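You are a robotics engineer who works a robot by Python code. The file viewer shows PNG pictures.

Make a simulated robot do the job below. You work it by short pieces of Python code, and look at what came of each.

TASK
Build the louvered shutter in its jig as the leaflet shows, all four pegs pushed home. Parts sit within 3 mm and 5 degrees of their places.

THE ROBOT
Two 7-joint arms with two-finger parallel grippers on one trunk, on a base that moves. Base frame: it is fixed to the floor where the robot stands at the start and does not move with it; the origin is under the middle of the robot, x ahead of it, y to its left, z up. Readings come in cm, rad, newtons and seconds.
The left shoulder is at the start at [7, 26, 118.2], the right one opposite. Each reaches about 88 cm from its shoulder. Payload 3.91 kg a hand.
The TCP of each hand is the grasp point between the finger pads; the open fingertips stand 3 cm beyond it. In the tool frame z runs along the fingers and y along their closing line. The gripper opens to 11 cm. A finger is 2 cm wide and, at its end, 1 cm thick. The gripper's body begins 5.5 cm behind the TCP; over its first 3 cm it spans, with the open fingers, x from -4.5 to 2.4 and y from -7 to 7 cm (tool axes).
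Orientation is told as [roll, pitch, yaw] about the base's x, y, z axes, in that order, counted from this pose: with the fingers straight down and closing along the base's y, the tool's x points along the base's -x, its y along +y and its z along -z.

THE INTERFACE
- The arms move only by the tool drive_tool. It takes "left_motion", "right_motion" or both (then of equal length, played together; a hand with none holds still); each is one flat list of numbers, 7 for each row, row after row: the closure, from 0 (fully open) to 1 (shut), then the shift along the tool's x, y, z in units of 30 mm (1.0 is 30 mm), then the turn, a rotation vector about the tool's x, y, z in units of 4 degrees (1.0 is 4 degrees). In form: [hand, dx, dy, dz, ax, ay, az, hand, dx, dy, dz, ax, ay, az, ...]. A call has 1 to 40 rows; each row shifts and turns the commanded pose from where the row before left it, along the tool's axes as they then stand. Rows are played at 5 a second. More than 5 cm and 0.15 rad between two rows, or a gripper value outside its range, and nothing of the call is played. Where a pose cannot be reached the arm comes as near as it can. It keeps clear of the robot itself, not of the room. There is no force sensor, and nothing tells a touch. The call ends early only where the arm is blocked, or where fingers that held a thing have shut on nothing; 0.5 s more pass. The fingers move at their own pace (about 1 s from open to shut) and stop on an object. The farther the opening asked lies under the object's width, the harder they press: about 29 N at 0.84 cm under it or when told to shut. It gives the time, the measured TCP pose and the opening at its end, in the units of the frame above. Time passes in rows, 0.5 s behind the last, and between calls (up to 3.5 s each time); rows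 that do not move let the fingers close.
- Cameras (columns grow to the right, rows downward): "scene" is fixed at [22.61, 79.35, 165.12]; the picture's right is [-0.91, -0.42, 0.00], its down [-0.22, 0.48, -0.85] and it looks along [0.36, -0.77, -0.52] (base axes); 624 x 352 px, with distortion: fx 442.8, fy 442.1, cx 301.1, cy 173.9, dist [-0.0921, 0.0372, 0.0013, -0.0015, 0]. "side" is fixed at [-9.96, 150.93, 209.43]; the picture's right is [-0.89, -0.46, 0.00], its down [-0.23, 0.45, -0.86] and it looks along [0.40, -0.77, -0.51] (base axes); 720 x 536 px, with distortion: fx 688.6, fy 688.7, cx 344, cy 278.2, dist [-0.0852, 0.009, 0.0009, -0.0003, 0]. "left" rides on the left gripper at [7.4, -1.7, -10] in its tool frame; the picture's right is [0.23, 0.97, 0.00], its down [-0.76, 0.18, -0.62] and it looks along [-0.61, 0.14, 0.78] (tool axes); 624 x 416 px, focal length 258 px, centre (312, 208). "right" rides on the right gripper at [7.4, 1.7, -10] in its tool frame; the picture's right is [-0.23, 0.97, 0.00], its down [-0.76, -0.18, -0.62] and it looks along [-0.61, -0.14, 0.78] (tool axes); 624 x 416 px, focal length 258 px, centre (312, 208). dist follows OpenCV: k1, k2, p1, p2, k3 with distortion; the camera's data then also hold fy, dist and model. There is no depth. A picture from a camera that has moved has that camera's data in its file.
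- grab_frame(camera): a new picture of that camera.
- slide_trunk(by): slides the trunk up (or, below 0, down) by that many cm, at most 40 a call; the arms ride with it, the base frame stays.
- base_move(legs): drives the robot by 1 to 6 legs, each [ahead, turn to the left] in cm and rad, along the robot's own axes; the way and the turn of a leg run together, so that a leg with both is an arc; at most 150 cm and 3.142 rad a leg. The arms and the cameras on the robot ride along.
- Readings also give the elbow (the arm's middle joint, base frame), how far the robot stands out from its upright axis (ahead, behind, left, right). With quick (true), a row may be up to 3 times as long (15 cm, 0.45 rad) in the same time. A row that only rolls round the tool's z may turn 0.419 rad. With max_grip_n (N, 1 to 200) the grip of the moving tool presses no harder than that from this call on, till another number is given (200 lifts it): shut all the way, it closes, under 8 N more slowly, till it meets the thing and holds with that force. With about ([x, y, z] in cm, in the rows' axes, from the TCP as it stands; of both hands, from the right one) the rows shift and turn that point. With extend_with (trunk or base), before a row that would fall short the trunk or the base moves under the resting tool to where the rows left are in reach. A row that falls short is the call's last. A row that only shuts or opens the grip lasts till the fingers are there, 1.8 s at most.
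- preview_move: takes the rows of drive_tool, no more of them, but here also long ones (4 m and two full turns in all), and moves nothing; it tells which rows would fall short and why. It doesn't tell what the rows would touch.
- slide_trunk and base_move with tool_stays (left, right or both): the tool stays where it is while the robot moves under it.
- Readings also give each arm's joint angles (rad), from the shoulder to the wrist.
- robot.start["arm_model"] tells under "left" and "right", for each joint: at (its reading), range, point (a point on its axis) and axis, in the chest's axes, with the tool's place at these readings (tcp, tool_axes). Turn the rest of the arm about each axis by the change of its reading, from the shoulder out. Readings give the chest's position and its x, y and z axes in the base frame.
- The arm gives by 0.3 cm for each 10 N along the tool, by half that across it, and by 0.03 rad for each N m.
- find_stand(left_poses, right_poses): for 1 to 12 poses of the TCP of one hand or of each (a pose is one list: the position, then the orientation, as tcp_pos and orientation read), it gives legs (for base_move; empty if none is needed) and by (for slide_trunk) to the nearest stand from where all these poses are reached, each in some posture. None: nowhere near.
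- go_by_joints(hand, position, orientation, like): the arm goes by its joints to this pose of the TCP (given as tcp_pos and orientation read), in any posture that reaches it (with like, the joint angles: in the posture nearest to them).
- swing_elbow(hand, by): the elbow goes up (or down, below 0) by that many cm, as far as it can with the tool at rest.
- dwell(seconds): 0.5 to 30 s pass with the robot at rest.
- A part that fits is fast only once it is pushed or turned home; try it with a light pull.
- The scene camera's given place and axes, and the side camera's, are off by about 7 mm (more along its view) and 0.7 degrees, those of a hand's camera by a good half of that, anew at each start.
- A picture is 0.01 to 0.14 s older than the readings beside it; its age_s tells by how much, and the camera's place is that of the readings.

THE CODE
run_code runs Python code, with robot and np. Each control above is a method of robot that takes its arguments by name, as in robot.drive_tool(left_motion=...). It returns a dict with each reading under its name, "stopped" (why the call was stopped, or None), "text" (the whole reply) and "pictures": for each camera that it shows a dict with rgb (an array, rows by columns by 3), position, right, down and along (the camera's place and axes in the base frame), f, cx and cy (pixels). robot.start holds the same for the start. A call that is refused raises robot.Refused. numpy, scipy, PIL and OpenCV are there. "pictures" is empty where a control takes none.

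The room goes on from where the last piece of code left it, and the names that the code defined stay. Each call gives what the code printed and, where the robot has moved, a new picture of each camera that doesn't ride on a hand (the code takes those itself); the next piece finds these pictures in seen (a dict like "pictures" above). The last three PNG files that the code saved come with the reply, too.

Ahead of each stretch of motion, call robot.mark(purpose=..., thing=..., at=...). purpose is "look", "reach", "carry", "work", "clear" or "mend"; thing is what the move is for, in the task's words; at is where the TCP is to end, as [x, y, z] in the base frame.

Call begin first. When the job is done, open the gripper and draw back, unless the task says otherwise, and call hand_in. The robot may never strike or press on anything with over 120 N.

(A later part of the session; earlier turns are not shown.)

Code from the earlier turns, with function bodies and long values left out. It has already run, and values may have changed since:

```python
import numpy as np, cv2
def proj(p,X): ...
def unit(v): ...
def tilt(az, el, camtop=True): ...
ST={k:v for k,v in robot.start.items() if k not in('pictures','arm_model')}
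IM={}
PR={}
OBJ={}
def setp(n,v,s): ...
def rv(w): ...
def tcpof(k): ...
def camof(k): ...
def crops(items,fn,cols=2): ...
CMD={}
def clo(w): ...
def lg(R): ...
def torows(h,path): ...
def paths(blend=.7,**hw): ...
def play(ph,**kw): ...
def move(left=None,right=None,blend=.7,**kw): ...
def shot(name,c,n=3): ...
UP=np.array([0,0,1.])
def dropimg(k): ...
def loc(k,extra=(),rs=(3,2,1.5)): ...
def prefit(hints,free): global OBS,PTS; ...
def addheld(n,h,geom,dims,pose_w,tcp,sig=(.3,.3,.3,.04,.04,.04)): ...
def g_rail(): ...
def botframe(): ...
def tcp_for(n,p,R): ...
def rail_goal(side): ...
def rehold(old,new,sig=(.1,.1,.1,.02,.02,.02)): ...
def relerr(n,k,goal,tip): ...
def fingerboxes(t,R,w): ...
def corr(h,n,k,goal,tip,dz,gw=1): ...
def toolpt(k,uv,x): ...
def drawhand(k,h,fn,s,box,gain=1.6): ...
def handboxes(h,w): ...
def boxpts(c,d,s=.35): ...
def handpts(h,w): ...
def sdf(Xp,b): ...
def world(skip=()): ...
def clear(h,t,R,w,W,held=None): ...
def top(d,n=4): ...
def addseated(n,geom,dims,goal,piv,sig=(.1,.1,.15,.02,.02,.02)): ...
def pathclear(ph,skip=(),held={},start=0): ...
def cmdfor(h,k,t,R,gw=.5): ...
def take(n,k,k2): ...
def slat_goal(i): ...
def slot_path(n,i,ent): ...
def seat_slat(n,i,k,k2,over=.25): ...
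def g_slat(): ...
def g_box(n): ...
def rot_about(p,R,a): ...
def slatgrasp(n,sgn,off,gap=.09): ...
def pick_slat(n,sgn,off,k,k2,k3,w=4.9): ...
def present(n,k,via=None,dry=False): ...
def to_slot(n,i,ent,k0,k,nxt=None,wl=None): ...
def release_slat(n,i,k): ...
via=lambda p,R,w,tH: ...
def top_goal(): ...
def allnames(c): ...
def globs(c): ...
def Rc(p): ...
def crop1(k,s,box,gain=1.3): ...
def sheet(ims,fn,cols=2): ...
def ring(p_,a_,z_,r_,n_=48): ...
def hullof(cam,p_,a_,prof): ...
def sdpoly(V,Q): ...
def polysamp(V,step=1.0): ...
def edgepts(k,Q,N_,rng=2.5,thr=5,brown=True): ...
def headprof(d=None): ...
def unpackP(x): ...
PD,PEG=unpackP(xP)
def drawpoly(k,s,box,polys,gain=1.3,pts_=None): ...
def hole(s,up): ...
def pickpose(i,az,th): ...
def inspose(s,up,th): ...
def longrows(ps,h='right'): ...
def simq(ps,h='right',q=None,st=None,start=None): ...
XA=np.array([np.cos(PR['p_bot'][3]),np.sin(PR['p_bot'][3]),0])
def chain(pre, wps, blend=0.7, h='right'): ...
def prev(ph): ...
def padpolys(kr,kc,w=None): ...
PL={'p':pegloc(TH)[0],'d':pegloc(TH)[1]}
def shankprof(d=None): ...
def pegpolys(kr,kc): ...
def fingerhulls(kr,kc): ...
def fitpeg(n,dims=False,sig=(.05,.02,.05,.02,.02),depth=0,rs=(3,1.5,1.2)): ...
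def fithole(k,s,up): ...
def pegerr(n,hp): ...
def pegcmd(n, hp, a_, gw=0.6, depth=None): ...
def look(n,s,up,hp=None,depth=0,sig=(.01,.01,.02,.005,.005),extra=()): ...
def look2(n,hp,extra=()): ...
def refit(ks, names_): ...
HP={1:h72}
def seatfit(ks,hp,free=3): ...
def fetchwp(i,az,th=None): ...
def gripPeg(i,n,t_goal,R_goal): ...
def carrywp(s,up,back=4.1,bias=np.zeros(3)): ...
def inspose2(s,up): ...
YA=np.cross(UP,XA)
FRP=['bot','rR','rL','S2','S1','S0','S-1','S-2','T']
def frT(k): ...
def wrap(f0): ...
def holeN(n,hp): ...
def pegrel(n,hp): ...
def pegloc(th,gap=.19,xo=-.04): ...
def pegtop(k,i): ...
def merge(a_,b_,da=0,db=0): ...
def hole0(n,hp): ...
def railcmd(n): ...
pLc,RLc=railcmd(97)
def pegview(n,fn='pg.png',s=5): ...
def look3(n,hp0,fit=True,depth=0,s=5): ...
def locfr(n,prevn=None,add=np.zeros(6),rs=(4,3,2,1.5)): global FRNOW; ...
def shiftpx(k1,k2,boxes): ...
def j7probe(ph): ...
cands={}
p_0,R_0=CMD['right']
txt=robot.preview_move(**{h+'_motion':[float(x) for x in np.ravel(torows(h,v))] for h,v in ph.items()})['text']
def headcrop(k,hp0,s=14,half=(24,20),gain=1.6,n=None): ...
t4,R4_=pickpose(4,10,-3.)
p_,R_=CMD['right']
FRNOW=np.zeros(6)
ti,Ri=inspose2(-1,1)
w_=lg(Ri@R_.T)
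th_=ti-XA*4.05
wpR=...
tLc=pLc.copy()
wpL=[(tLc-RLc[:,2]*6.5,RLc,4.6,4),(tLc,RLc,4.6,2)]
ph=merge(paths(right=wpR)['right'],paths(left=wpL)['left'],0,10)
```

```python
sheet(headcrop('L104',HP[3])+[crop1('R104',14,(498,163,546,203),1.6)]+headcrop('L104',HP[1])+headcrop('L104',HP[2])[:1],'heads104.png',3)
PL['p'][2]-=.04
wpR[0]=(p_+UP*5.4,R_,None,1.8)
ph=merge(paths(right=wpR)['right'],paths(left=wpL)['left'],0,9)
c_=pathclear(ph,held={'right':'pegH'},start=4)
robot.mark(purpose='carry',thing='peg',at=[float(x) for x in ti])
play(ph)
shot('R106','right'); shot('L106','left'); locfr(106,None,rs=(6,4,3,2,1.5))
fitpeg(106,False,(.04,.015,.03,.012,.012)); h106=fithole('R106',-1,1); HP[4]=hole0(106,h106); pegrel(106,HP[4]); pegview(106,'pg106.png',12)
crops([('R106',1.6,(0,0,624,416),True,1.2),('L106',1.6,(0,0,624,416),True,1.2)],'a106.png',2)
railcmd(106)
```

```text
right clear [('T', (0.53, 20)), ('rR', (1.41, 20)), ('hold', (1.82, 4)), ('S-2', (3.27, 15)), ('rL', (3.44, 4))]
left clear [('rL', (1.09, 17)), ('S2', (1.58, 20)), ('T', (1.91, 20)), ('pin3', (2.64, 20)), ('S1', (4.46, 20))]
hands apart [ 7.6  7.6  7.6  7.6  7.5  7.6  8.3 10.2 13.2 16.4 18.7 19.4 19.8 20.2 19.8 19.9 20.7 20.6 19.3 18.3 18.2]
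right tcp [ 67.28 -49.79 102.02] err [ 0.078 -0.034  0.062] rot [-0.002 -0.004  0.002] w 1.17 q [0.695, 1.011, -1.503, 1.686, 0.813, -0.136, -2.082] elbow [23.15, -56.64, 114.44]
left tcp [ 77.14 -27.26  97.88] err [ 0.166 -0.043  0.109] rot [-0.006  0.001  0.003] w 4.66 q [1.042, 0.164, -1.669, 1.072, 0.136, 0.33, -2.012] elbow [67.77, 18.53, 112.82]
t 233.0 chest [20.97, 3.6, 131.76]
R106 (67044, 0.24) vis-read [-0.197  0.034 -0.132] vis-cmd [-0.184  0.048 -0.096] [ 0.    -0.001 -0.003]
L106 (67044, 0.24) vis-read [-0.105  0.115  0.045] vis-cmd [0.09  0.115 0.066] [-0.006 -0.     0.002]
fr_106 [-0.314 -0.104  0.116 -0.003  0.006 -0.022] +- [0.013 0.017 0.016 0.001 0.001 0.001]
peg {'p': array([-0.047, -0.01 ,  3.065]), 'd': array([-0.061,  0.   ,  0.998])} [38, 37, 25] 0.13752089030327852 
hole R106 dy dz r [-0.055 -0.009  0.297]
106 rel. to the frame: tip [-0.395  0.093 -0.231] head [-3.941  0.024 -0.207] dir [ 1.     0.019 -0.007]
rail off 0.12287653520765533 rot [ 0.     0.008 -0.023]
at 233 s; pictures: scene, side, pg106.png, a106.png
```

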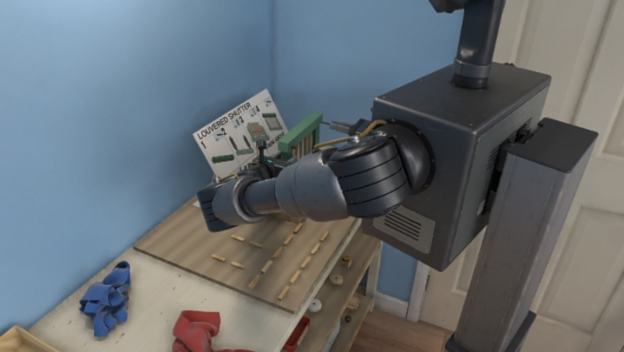

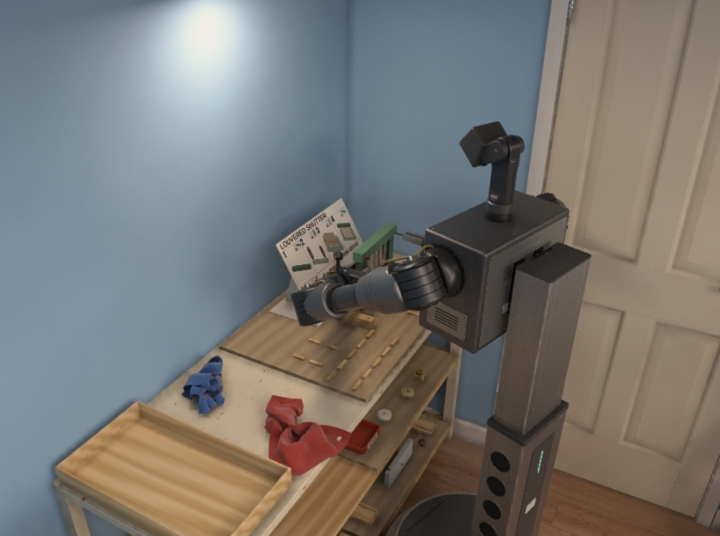

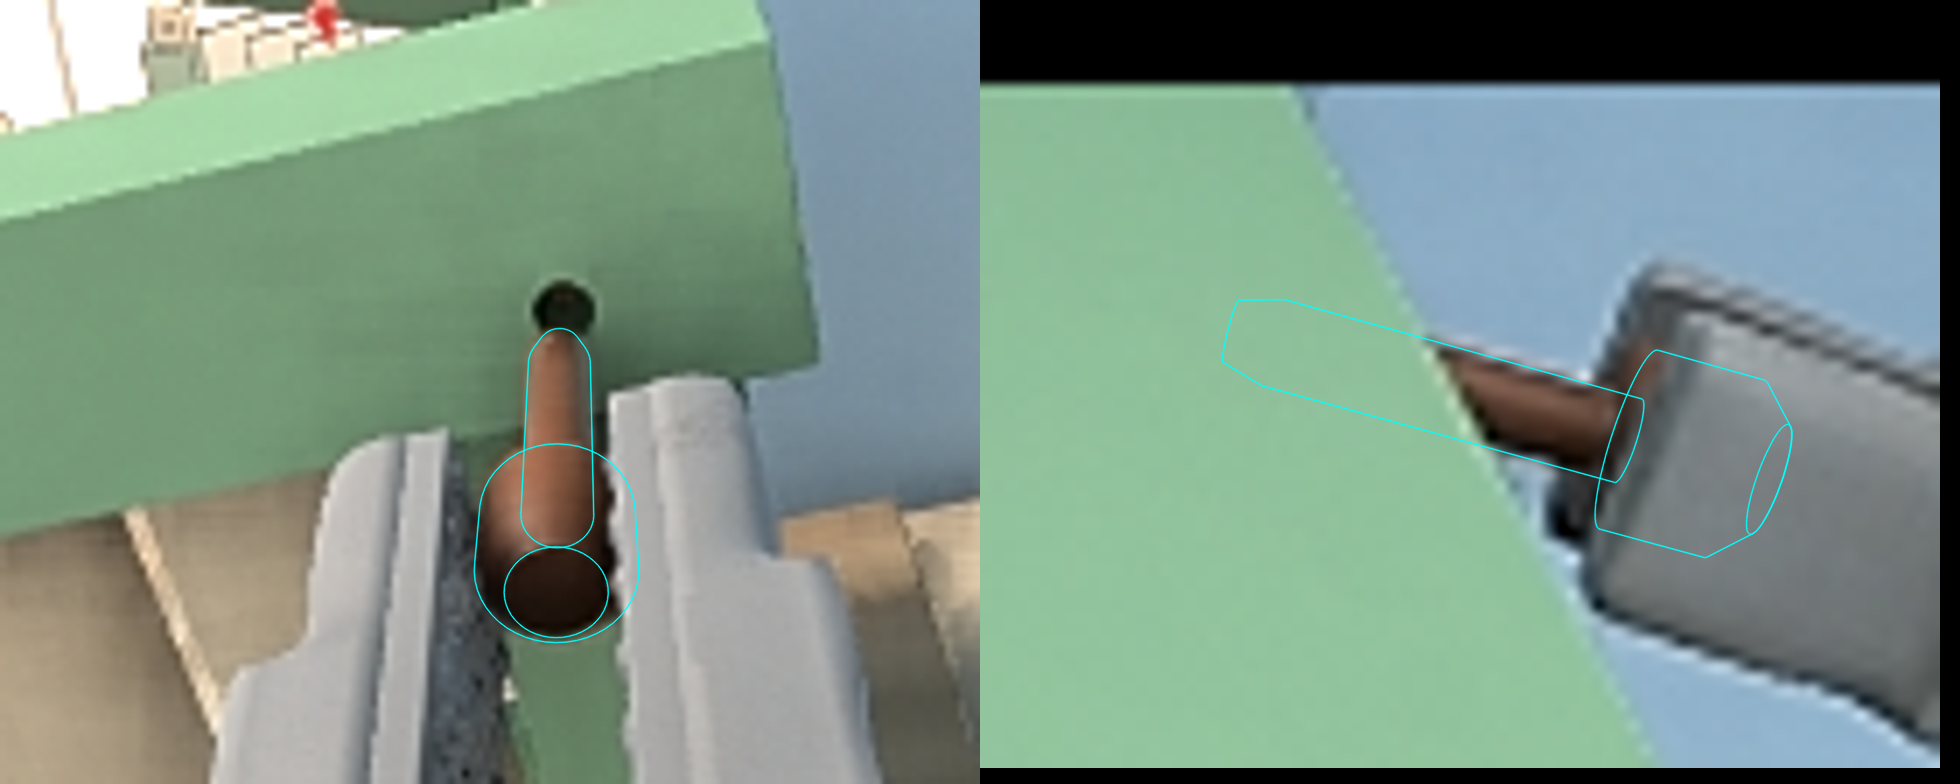

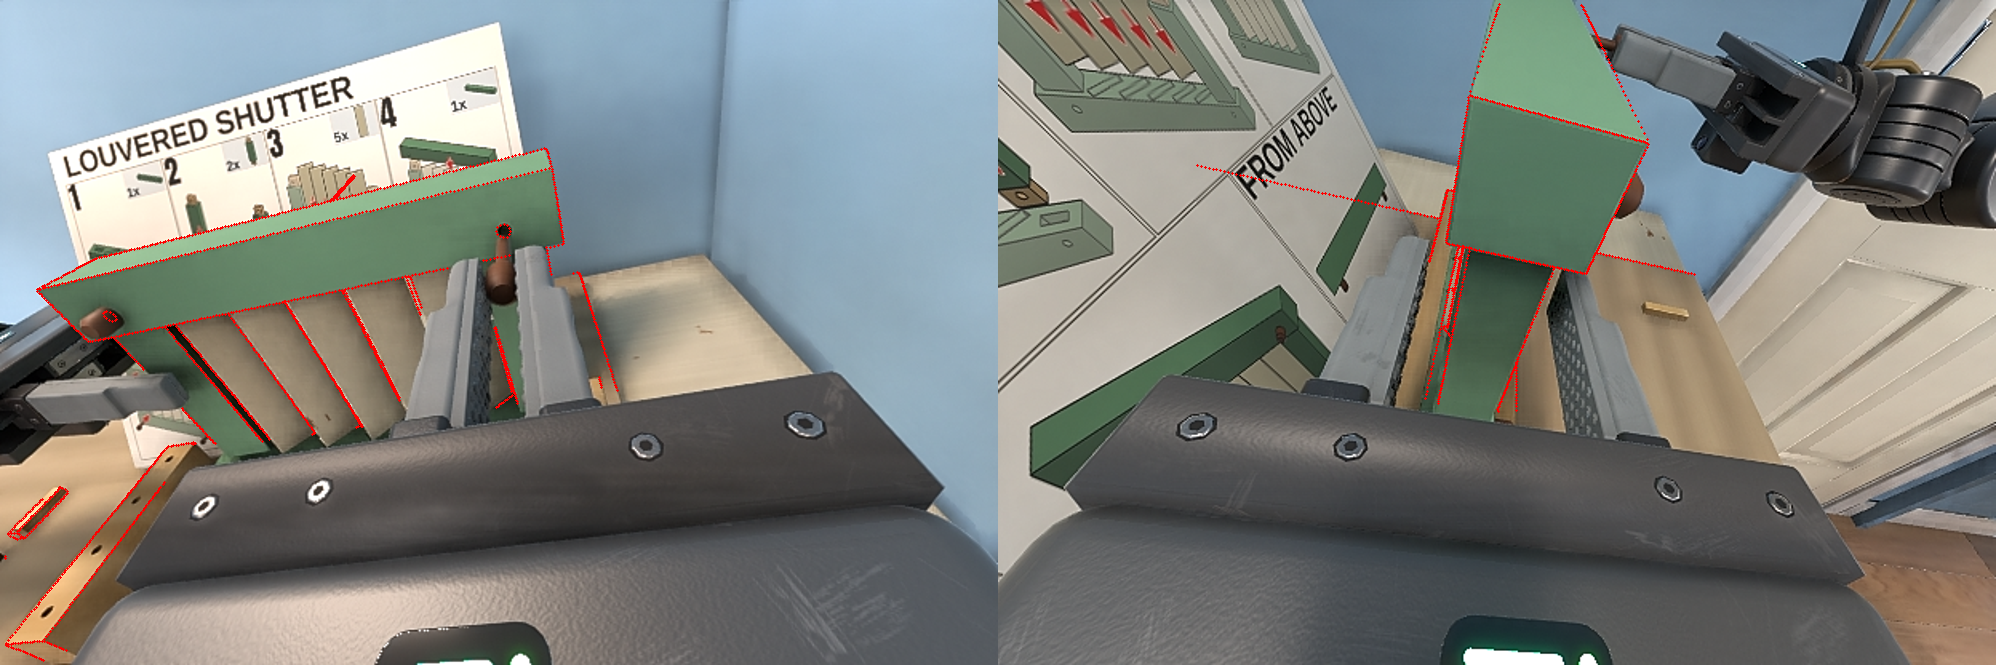

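```python
def locfr2(n,frinit,tcpinit={},rs=(3,2,1.5),sig=(.03,.05,.03,.002,.02,.002)):
    global FRNOW
    nm='fr_%d'%n; setp(nm,np.zeros(6),sig); PR[nm]=np.array(frinit,float)
    for o_ in FRP:
        if nm not in OBJ[o_]['deps']: OBJ[o_]['deps'].append(nm)
    for h,v in tcpinit.items(): PR['n_%s%d'%(h,n)]=np.r_[v,0,0,0]
    loc(['R%d'%n,'L%d'%n],[nm],rs=rs); FRNOW=PR[nm].copy()
locfr2(106,[0,0,0.02,0,0.002,-.001],{'R':[0,0,-.05],'L':[-.05,.1,.02]},(4,3,3,2,1.5))
PL['p']=np.array([-.111,-.013,3.183]); PL['d']=unit(np.array([-.056,-.005,.998]))
fitpeg(106,False,(.04,.015,.03,.012,.012)); h106=fithole('R106',-1,1); HP[4]=hole0(106,h106); pegrel(106,HP[4]); pegview(106,'pg106b.png',12)
crops([('R106',3,(0,60,400,300),True,1.2),('L106',3,(240,0,480,270),True,1.2)],'a106b.png',2)
railcmd(106)
```

```text
R106 (67070, 0.239) vis-read [ 0.02  -0.02  -0.119] vis-cmd [ 0.033 -0.005 -0.084] [-0.    -0.002  0.004]
L106 (67070, 0.239) vis-read [-0.099  0.109  0.037] vis-cmd [0.096 0.11  0.058] [-0.005  0.003 -0.002]
fr_106 [ 0.019 -0.011  0.083  0.001  0.002 -0.004] +- [0.011 0.019 0.014 0.001 0.001 0.001]
peg {'p': array([-0.073, -0.017,  3.108]), 'd': array([-0.06 ,  0.001,  0.998])} [39, 37, 19] 0.16923580991525 
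hole R106 dy dz r [-0.046 -0.004  0.301]
106 rel. to the frame: tip [-0.59  0.08 -0.16] head [-4.138  0.053 -0.128] dir [ 1.     0.008 -0.009]
rail off 0.027561253131343805 rot [ 0.     0.001 -0.001]
at 233 s; pictures: pg106b.png
```

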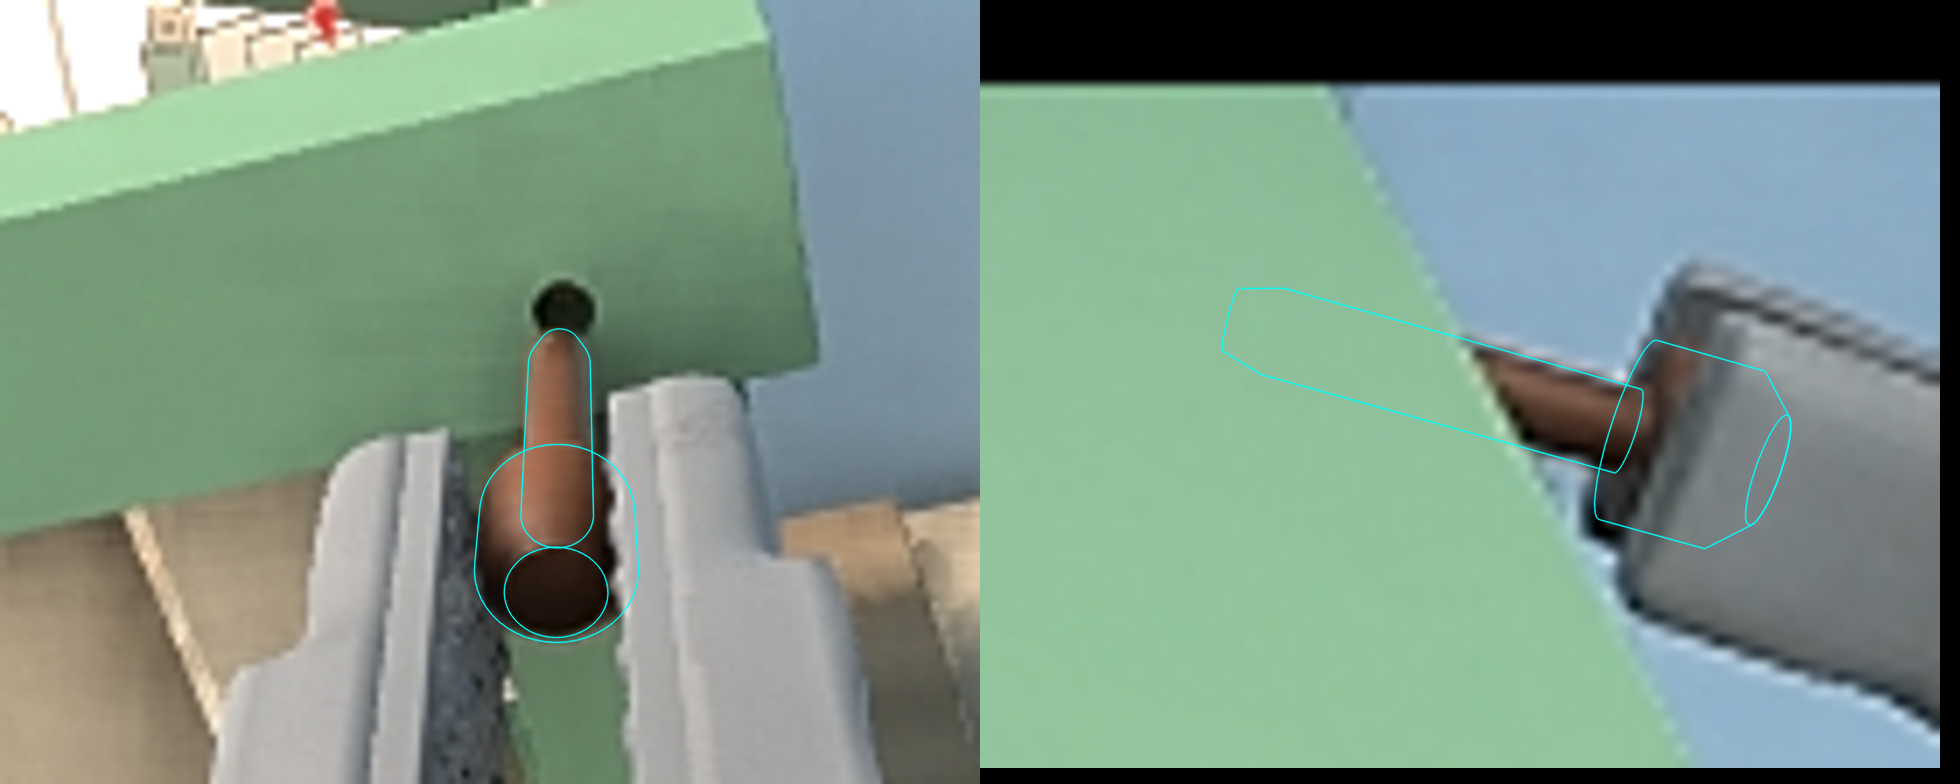

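```python
def framepolys(k):
    p_,R_=OBJ['T']['pose'](k); c=camof(k); L_,W_,H_=PR['d_stile'][:3]
    f_=lambda q:np.asarray(proj(c,np.array(q)@R_.T+p_))
    return [f_([[-W_/2,-L_/2,H_],[-W_/2,L_/2,H_],[W_/2,L_/2,H_],[W_/2,-L_/2,H_]]),f_([[-W_/2,-L_/2,H_],[-W_/2,L_/2,H_],[-W_/2,L_/2,0],[-W_/2,-L_/2,0]])]
sheet([drawpoly('L106',9,(275,0,485,105),framepolys('L106')+padpolys('R106','L106'),1.2),drawpoly('R106',5,(10,80,388,230),framepolys('R106'),1.2)],'chk.png',1)
```

```text
at 233 s; pictures: chk.png
```

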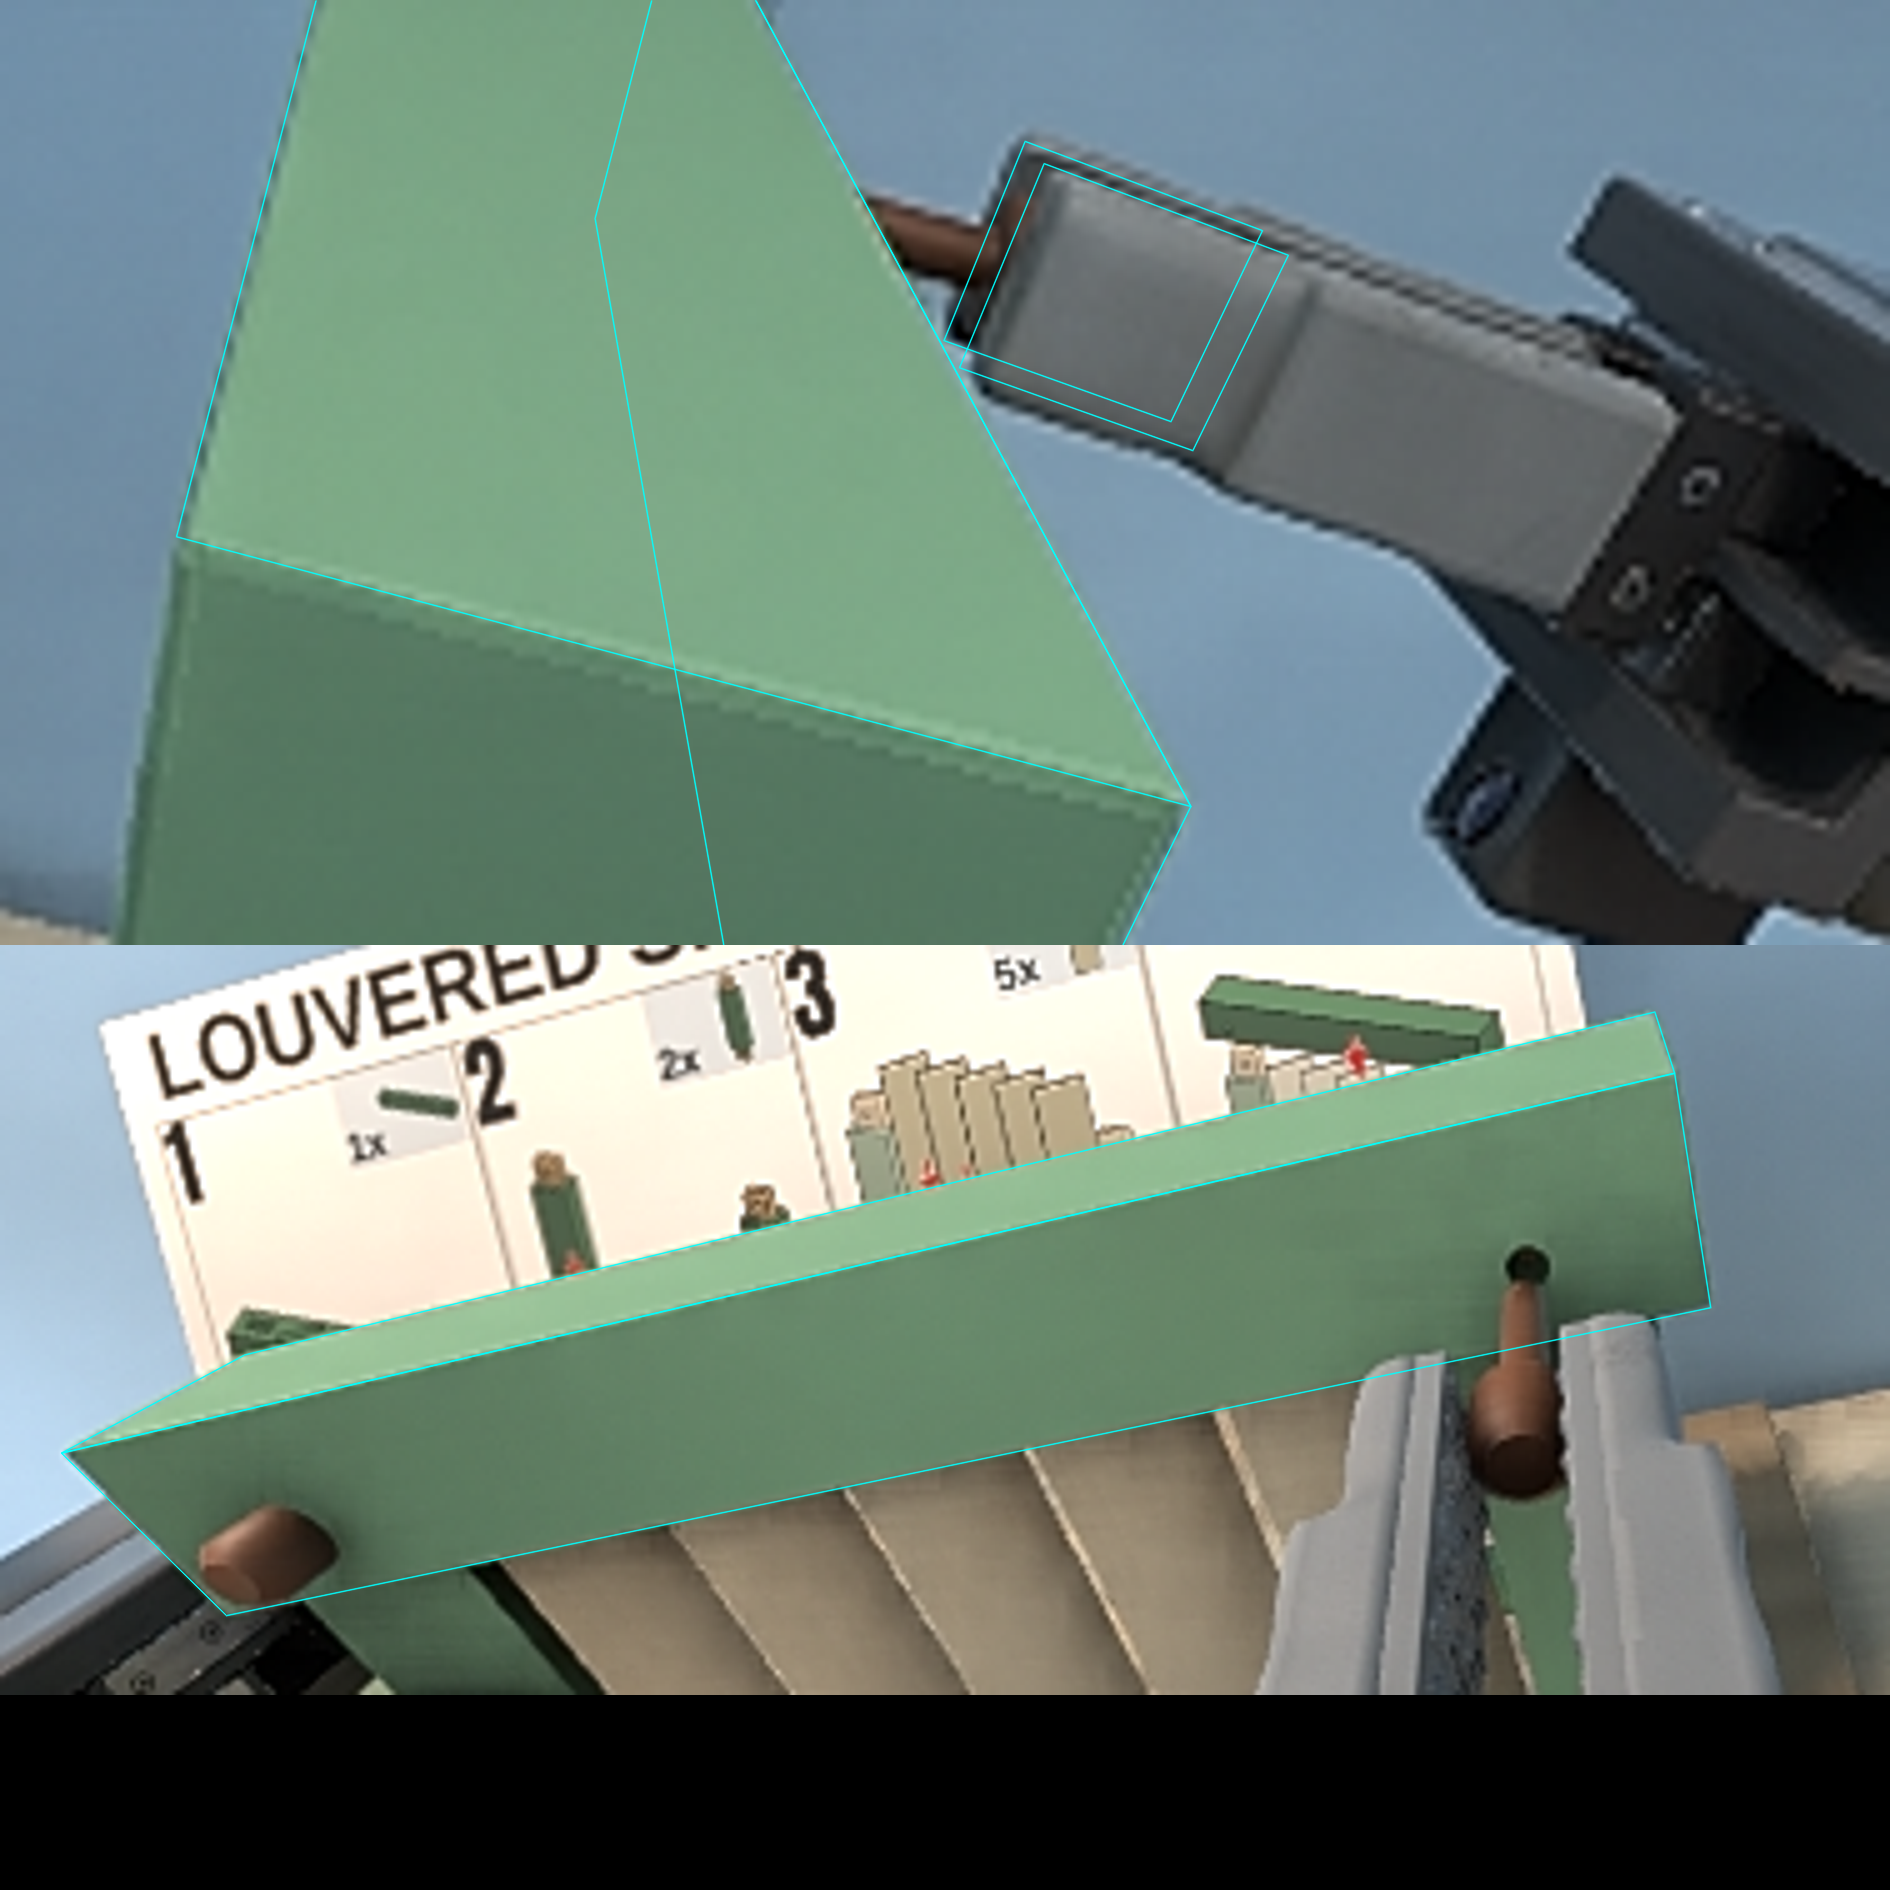

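```python
PL['p']=PL['p']+np.array([-.012,0,.024])
pLc,RLc=railcmd(106)
ph4,Rh4=pegcmd(106,*holeN(106,HP[4]),.7)
a_=paths(right=[(ph4-XA*(PD['l2']+.2),Rh4,None,.3)],blend=.3)['right']
b_=[(pLc,RLc,clo(3.4))]*len(a_)+[(pLc,RLc,1.0)]
robot.mark(purpose='reach',thing='left rail',at=[float(x) for x in pLc])
play(merge(a_,b_))
def look4(n,m,hp0,add=np.zeros(6),rs=(4,3,3,2,1.5),sig=(.03,.05,.03,.002,.02,.002)):
    shot('R%d'%n,'right'); shot('L%d'%n,'left'); ini={}
    for h,hh in (('R','right'),('L','left')):
        k,km='%s%d'%(h,n),'%s%d'%(h,m); ini[h]=(tcpof(km)[0]-IM[km]['cmd'][hh][0]+IM[k]['cmd'][hh][0]-IM[k]['p0']+PR['n_'+km][:3])/2
    locfr2(n,PR['fr_%d'%m]+add,ini,rs,sig); pegrel(n,hp0)
    kl,kr='L%d'%n,'R%d'%n
    sheet([drawpoly(kl,4.6,(275,0,485,170),framepolys(kl)+padpolys(kr,kl),1.2),drawpoly(kr,7,(235,100,375,212),framepolys(kr)+pegpolys(kr,kr),1.3)],'pg%d.png'%n)
look4(107,106,HP[4])
```

```text
rail off 0.027561253131343805 rot [ 0.     0.001 -0.001]
right tcp [ 67.68 -49.79 102.13] err [0.114 0.038 0.051] rot [-0.002  0.005  0.001] w 1.17 q [0.698, 1.004, -1.497, 1.684, 0.81, -0.148, -2.084] elbow [23.44, -56.54, 114.52]
left tcp [ 77.03 -27.2   97.76] err [ 0.083  0.017 -0.011] rot [-0.004 -0.     0.005] w 2.35 q [1.044, 0.166, -1.669, 1.075, 0.136, 0.328, -2.012] elbow [67.81, 18.49, 112.72]
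t 234.5 chest [20.98, 3.6, 131.76]
R107 (67905, 0.238) vis-read [-0.085 -0.016 -0.123] vis-cmd [-0.05   0.062 -0.094] [ 0.     0.004 -0.   ]
L107 (67905, 0.238) vis-read [-0.002  0.07   0.114] vis-cmd [0.076 0.138 0.112] [-0.004  0.002  0.   ]
fr_107 [ 0.01   0.001  0.083  0.002  0.001 -0.005] +- [0.015 0.02  0.015 0.001 0.001 0.001]
107 rel. to the frame: tip [-0.262  0.019 -0.047] head [-3.809  0.025 -0.015] dir [ 1.    -0.002 -0.009]
at 235 s; pictures: scene, side, pg107.png
```

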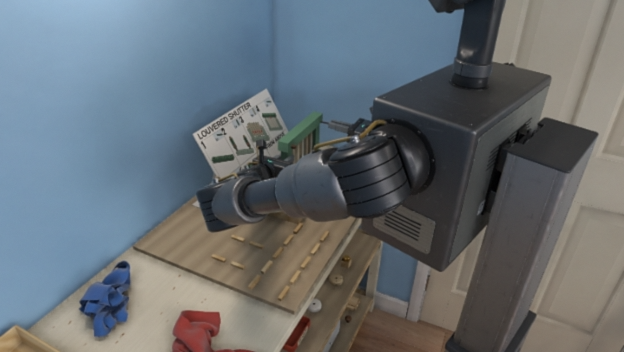

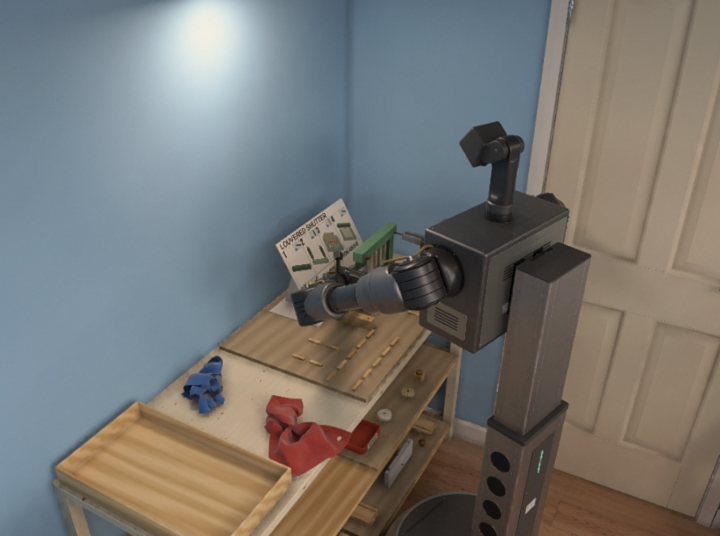

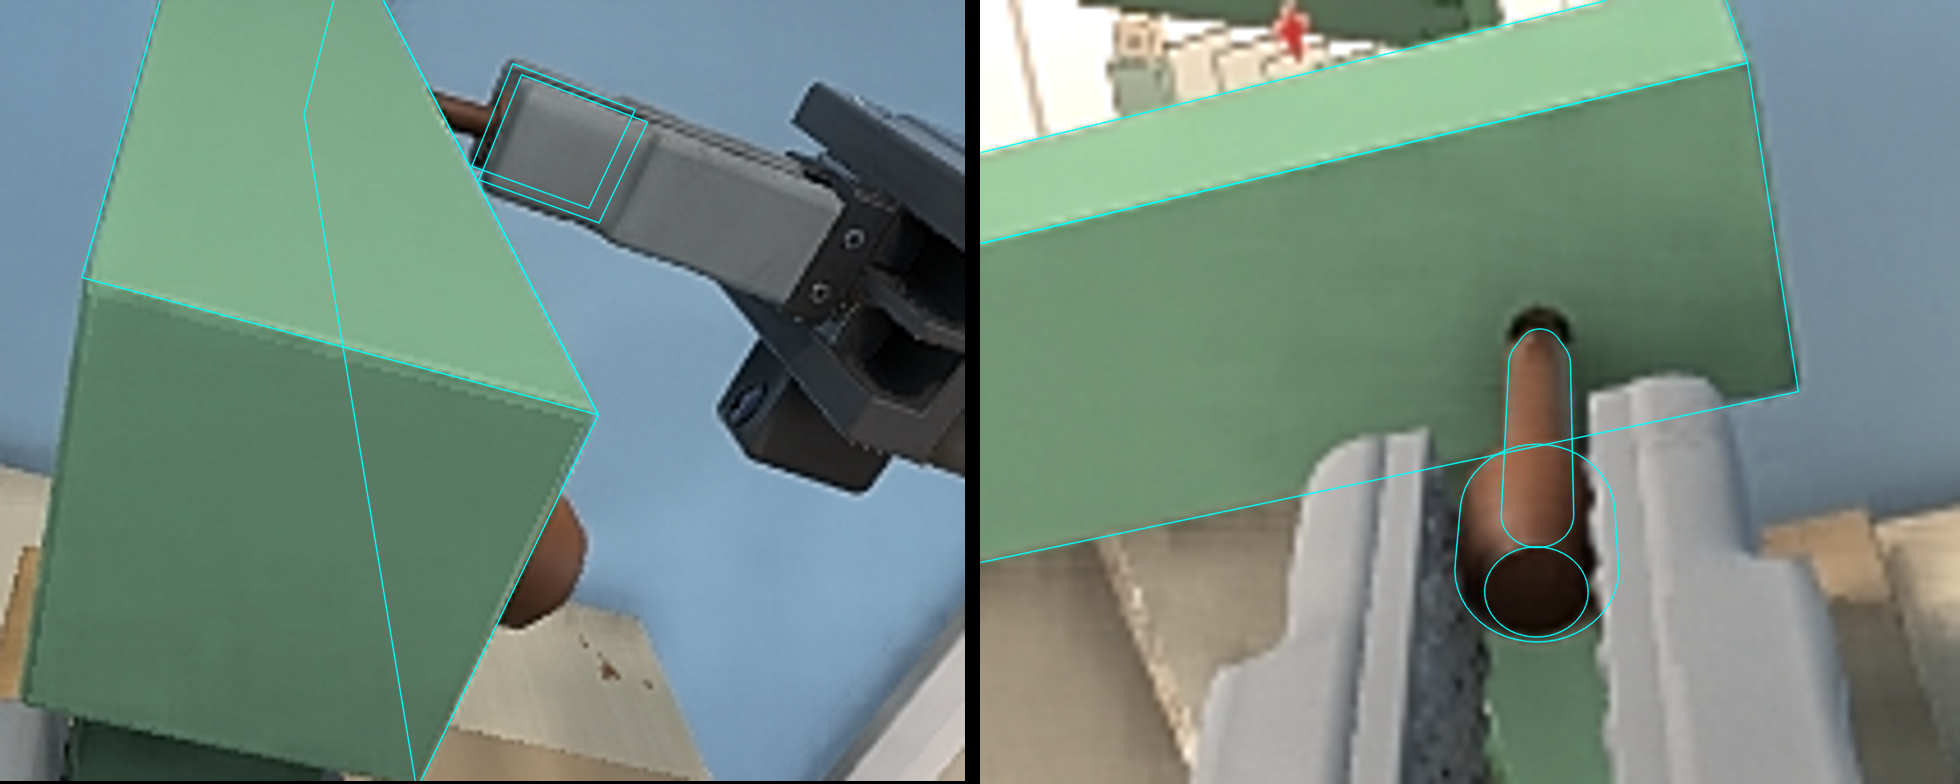

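```python
ph4,Rh4=pegcmd(107,*holeN(107,HP[4]),.6)
robot.mark(purpose='work',thing='peg',at=[float(x) for x in ph4])
move(right=[(ph4-XA*(PD['l2']+.08),Rh4,None,.18),(ph4-XA*(PD['l2']-.4),Rh4,None,.22),(ph4-XA*2.8,Rh4,None,.35)],blend=.2)
look4(108,107,HP[4])
```

```text
right tcp [ 68.6  -49.78 102.06] err [ 0.026  0.124 -0.024] rot [ 0.003  0.    -0.002] w 1.17 q [0.707, 0.981, -1.489, 1.651, 0.799, -0.141, -2.07] elbow [24.26, -56.41, 114.05]
t 236.0 chest [20.99, 3.6, 131.76]
R108 (68691, 0.238) vis-read [-0.139 -0.049 -0.117] vis-cmd [-0.133  0.065 -0.148] [ 0.005  0.    -0.002]
L108 (68691, 0.238) vis-read [0.009 0.147 0.114] vis-cmd [0.084 0.216 0.116] [-0.006  0.002 -0.   ]
fr_108 [ 0.014  0.057  0.073  0.001 -0.001 -0.007] +- [0.018 0.021 0.015 0.001 0.001 0.001]
108 rel. to the frame: tip [ 0.715 -0.087 -0.024] head [-2.833 -0.083 -0.015] dir [ 1.    -0.001 -0.003]
at 236 s; pictures: scene, side, pg108.png
```

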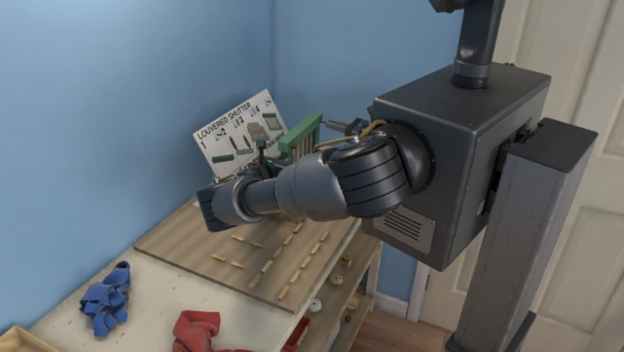

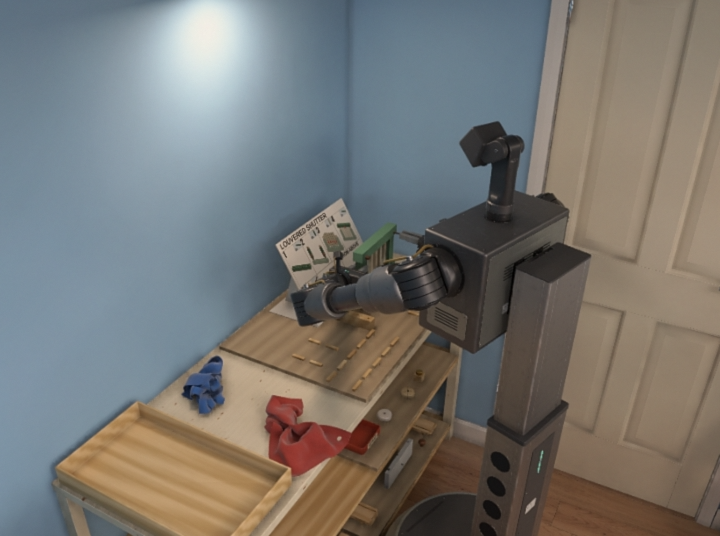

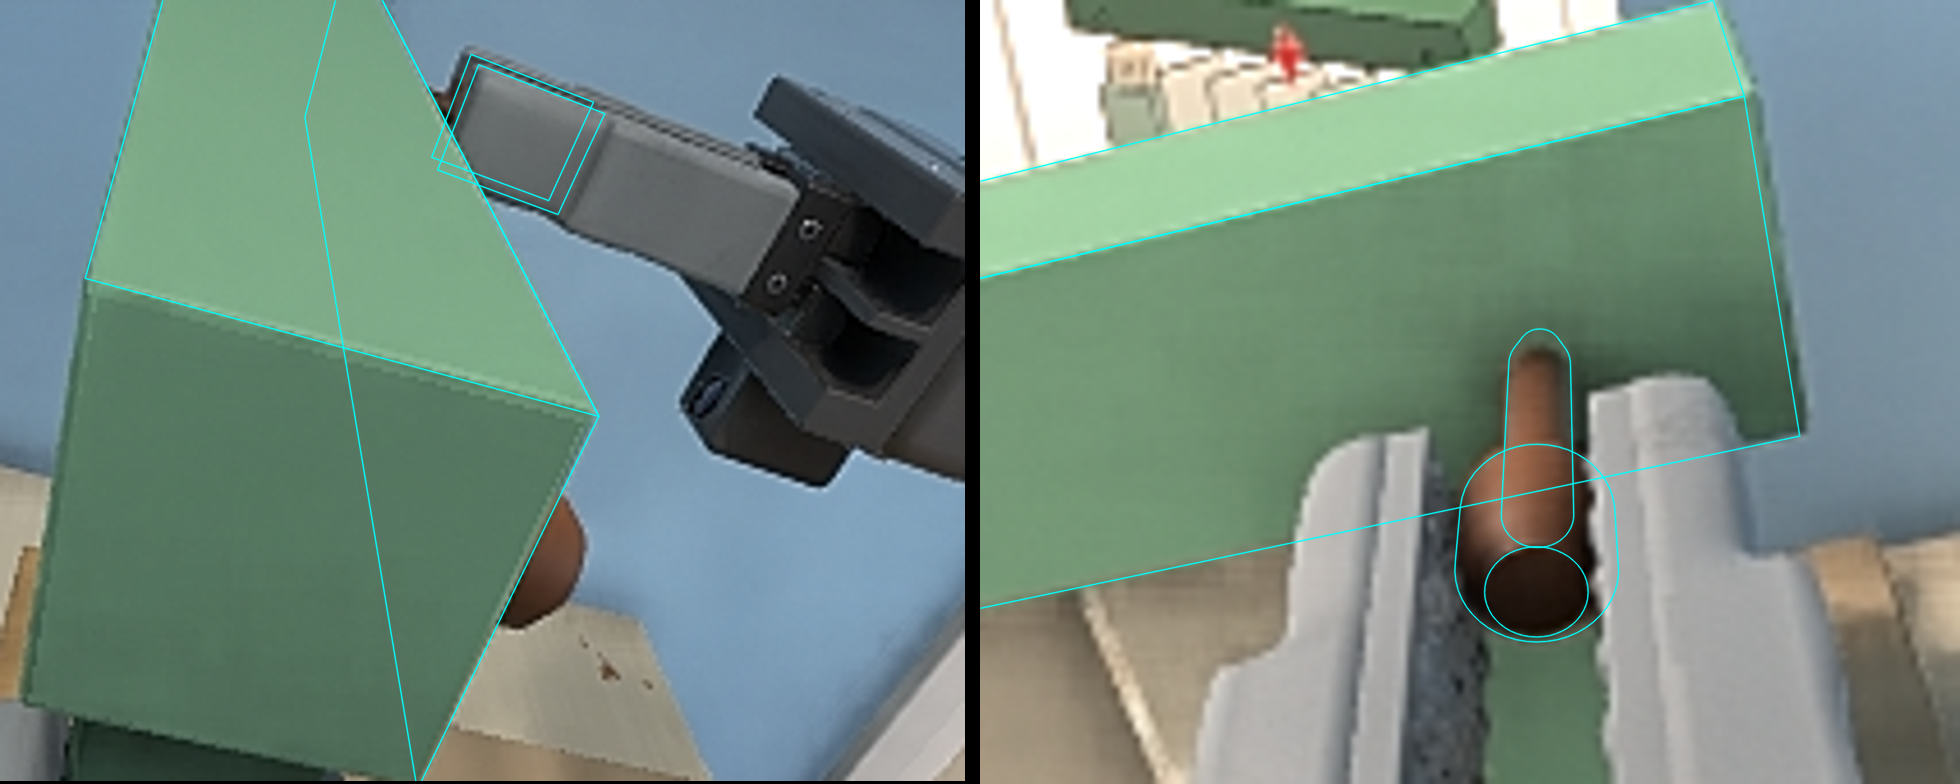

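```python
ph4=ph4+UP*.02+XA*.03
move(right=[(ph4-XA*1.95,Rh4,None,.35)],blend=.2)
look4(109,107,HP[4])
sh=shiftpx('L108','L109',[(392,76,412,96),(282,48,302,68)]); print(sh, ST['left_tcp_pos'])
t_,R_=tcpof('R109'); dep=(t_+R_@PL['p']-holeN(109,HP[4])[0])@XA; print(dep)
if dep>-2.12 and abs(PR['fr_109'][4])<.006:
    move(right=[(ph4-XA*.1,Rh4,None,.5),(ph4+XA*.35,Rh4,None,.25)],blend=.2)
    look4(110,109,HP[4],np.array([0,0,0,0,.008,.006]),(6,4,3,2,1.5),(.1,.05,.03,.002,.02,.02))
```

```text
right tcp [ 69.61 -49.88 102.11] err [0.156 0.051 0.006] rot [ 0.003  0.    -0.001] w 1.17 q [0.721, 0.962, -1.484, 1.625, 0.782, -0.141, -2.061] elbow [25.35, -56.01, 113.81]
t 237.2 chest [20.98, 3.6, 131.76]
R109 (69474, 0.238) vis-read [-0.129  0.003 -0.213] vis-cmd [ 0.036  0.124 -0.159] [ 0.005  0.001 -0.003]
L109 (69474, 0.238) vis-read [0.018 0.137 0.109] vis-cmd [0.096 0.208 0.11 ] [-0.006  0.003 -0.001]
fr_109 [ 0.015  0.024  0.084  0.     0.005 -0.001] +- [0.017 0.021 0.015 0.001 0.001 0.001]
109 rel. to the frame: tip [ 1.61  -0.003 -0.041] head [-1.937  0.023 -0.051] dir [ 1.    -0.007  0.003]
[array([ 0.14, -1.13]), array([-0.72,  0.23])] [77.03, -27.2, 97.76]
-1.9376175188191873
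right tcp [ 71.78 -49.99 101.94] err [ 0.027  0.012 -0.164] rot [ 0.003  0.004 -0.001] w 1.17 q [0.749, 0.922, -1.47, 1.562, 0.738, -0.134, -2.035] elbow [27.03, -55.73, 113.26]
t 238.8 chest [20.96, 3.61, 131.76]
R110 (70181, 0.238) vis-read [-0.142 -0.005 -0.048] vis-cmd [-0.159  0.049 -0.109] [ 0.006  0.001 -0.   ]
L110 (70181, 0.238) vis-read [0.018 0.168 0.099] vis-cmd [0.113 0.244 0.095] [-0.006  0.004  0.001]
fr_110 [ 0.097  0.036  0.089 -0.001  0.006  0.005] +- [0.021 0.021 0.015 0.001 0.001 0.001]
110 rel. to the frame: tip [ 3.552 -0.108 -0.002] head [ 0.005 -0.07  -0.013] dir [ 1.    -0.011  0.003]
at 239 s; pictures: scene, side, pg109.png, pg110.png
```

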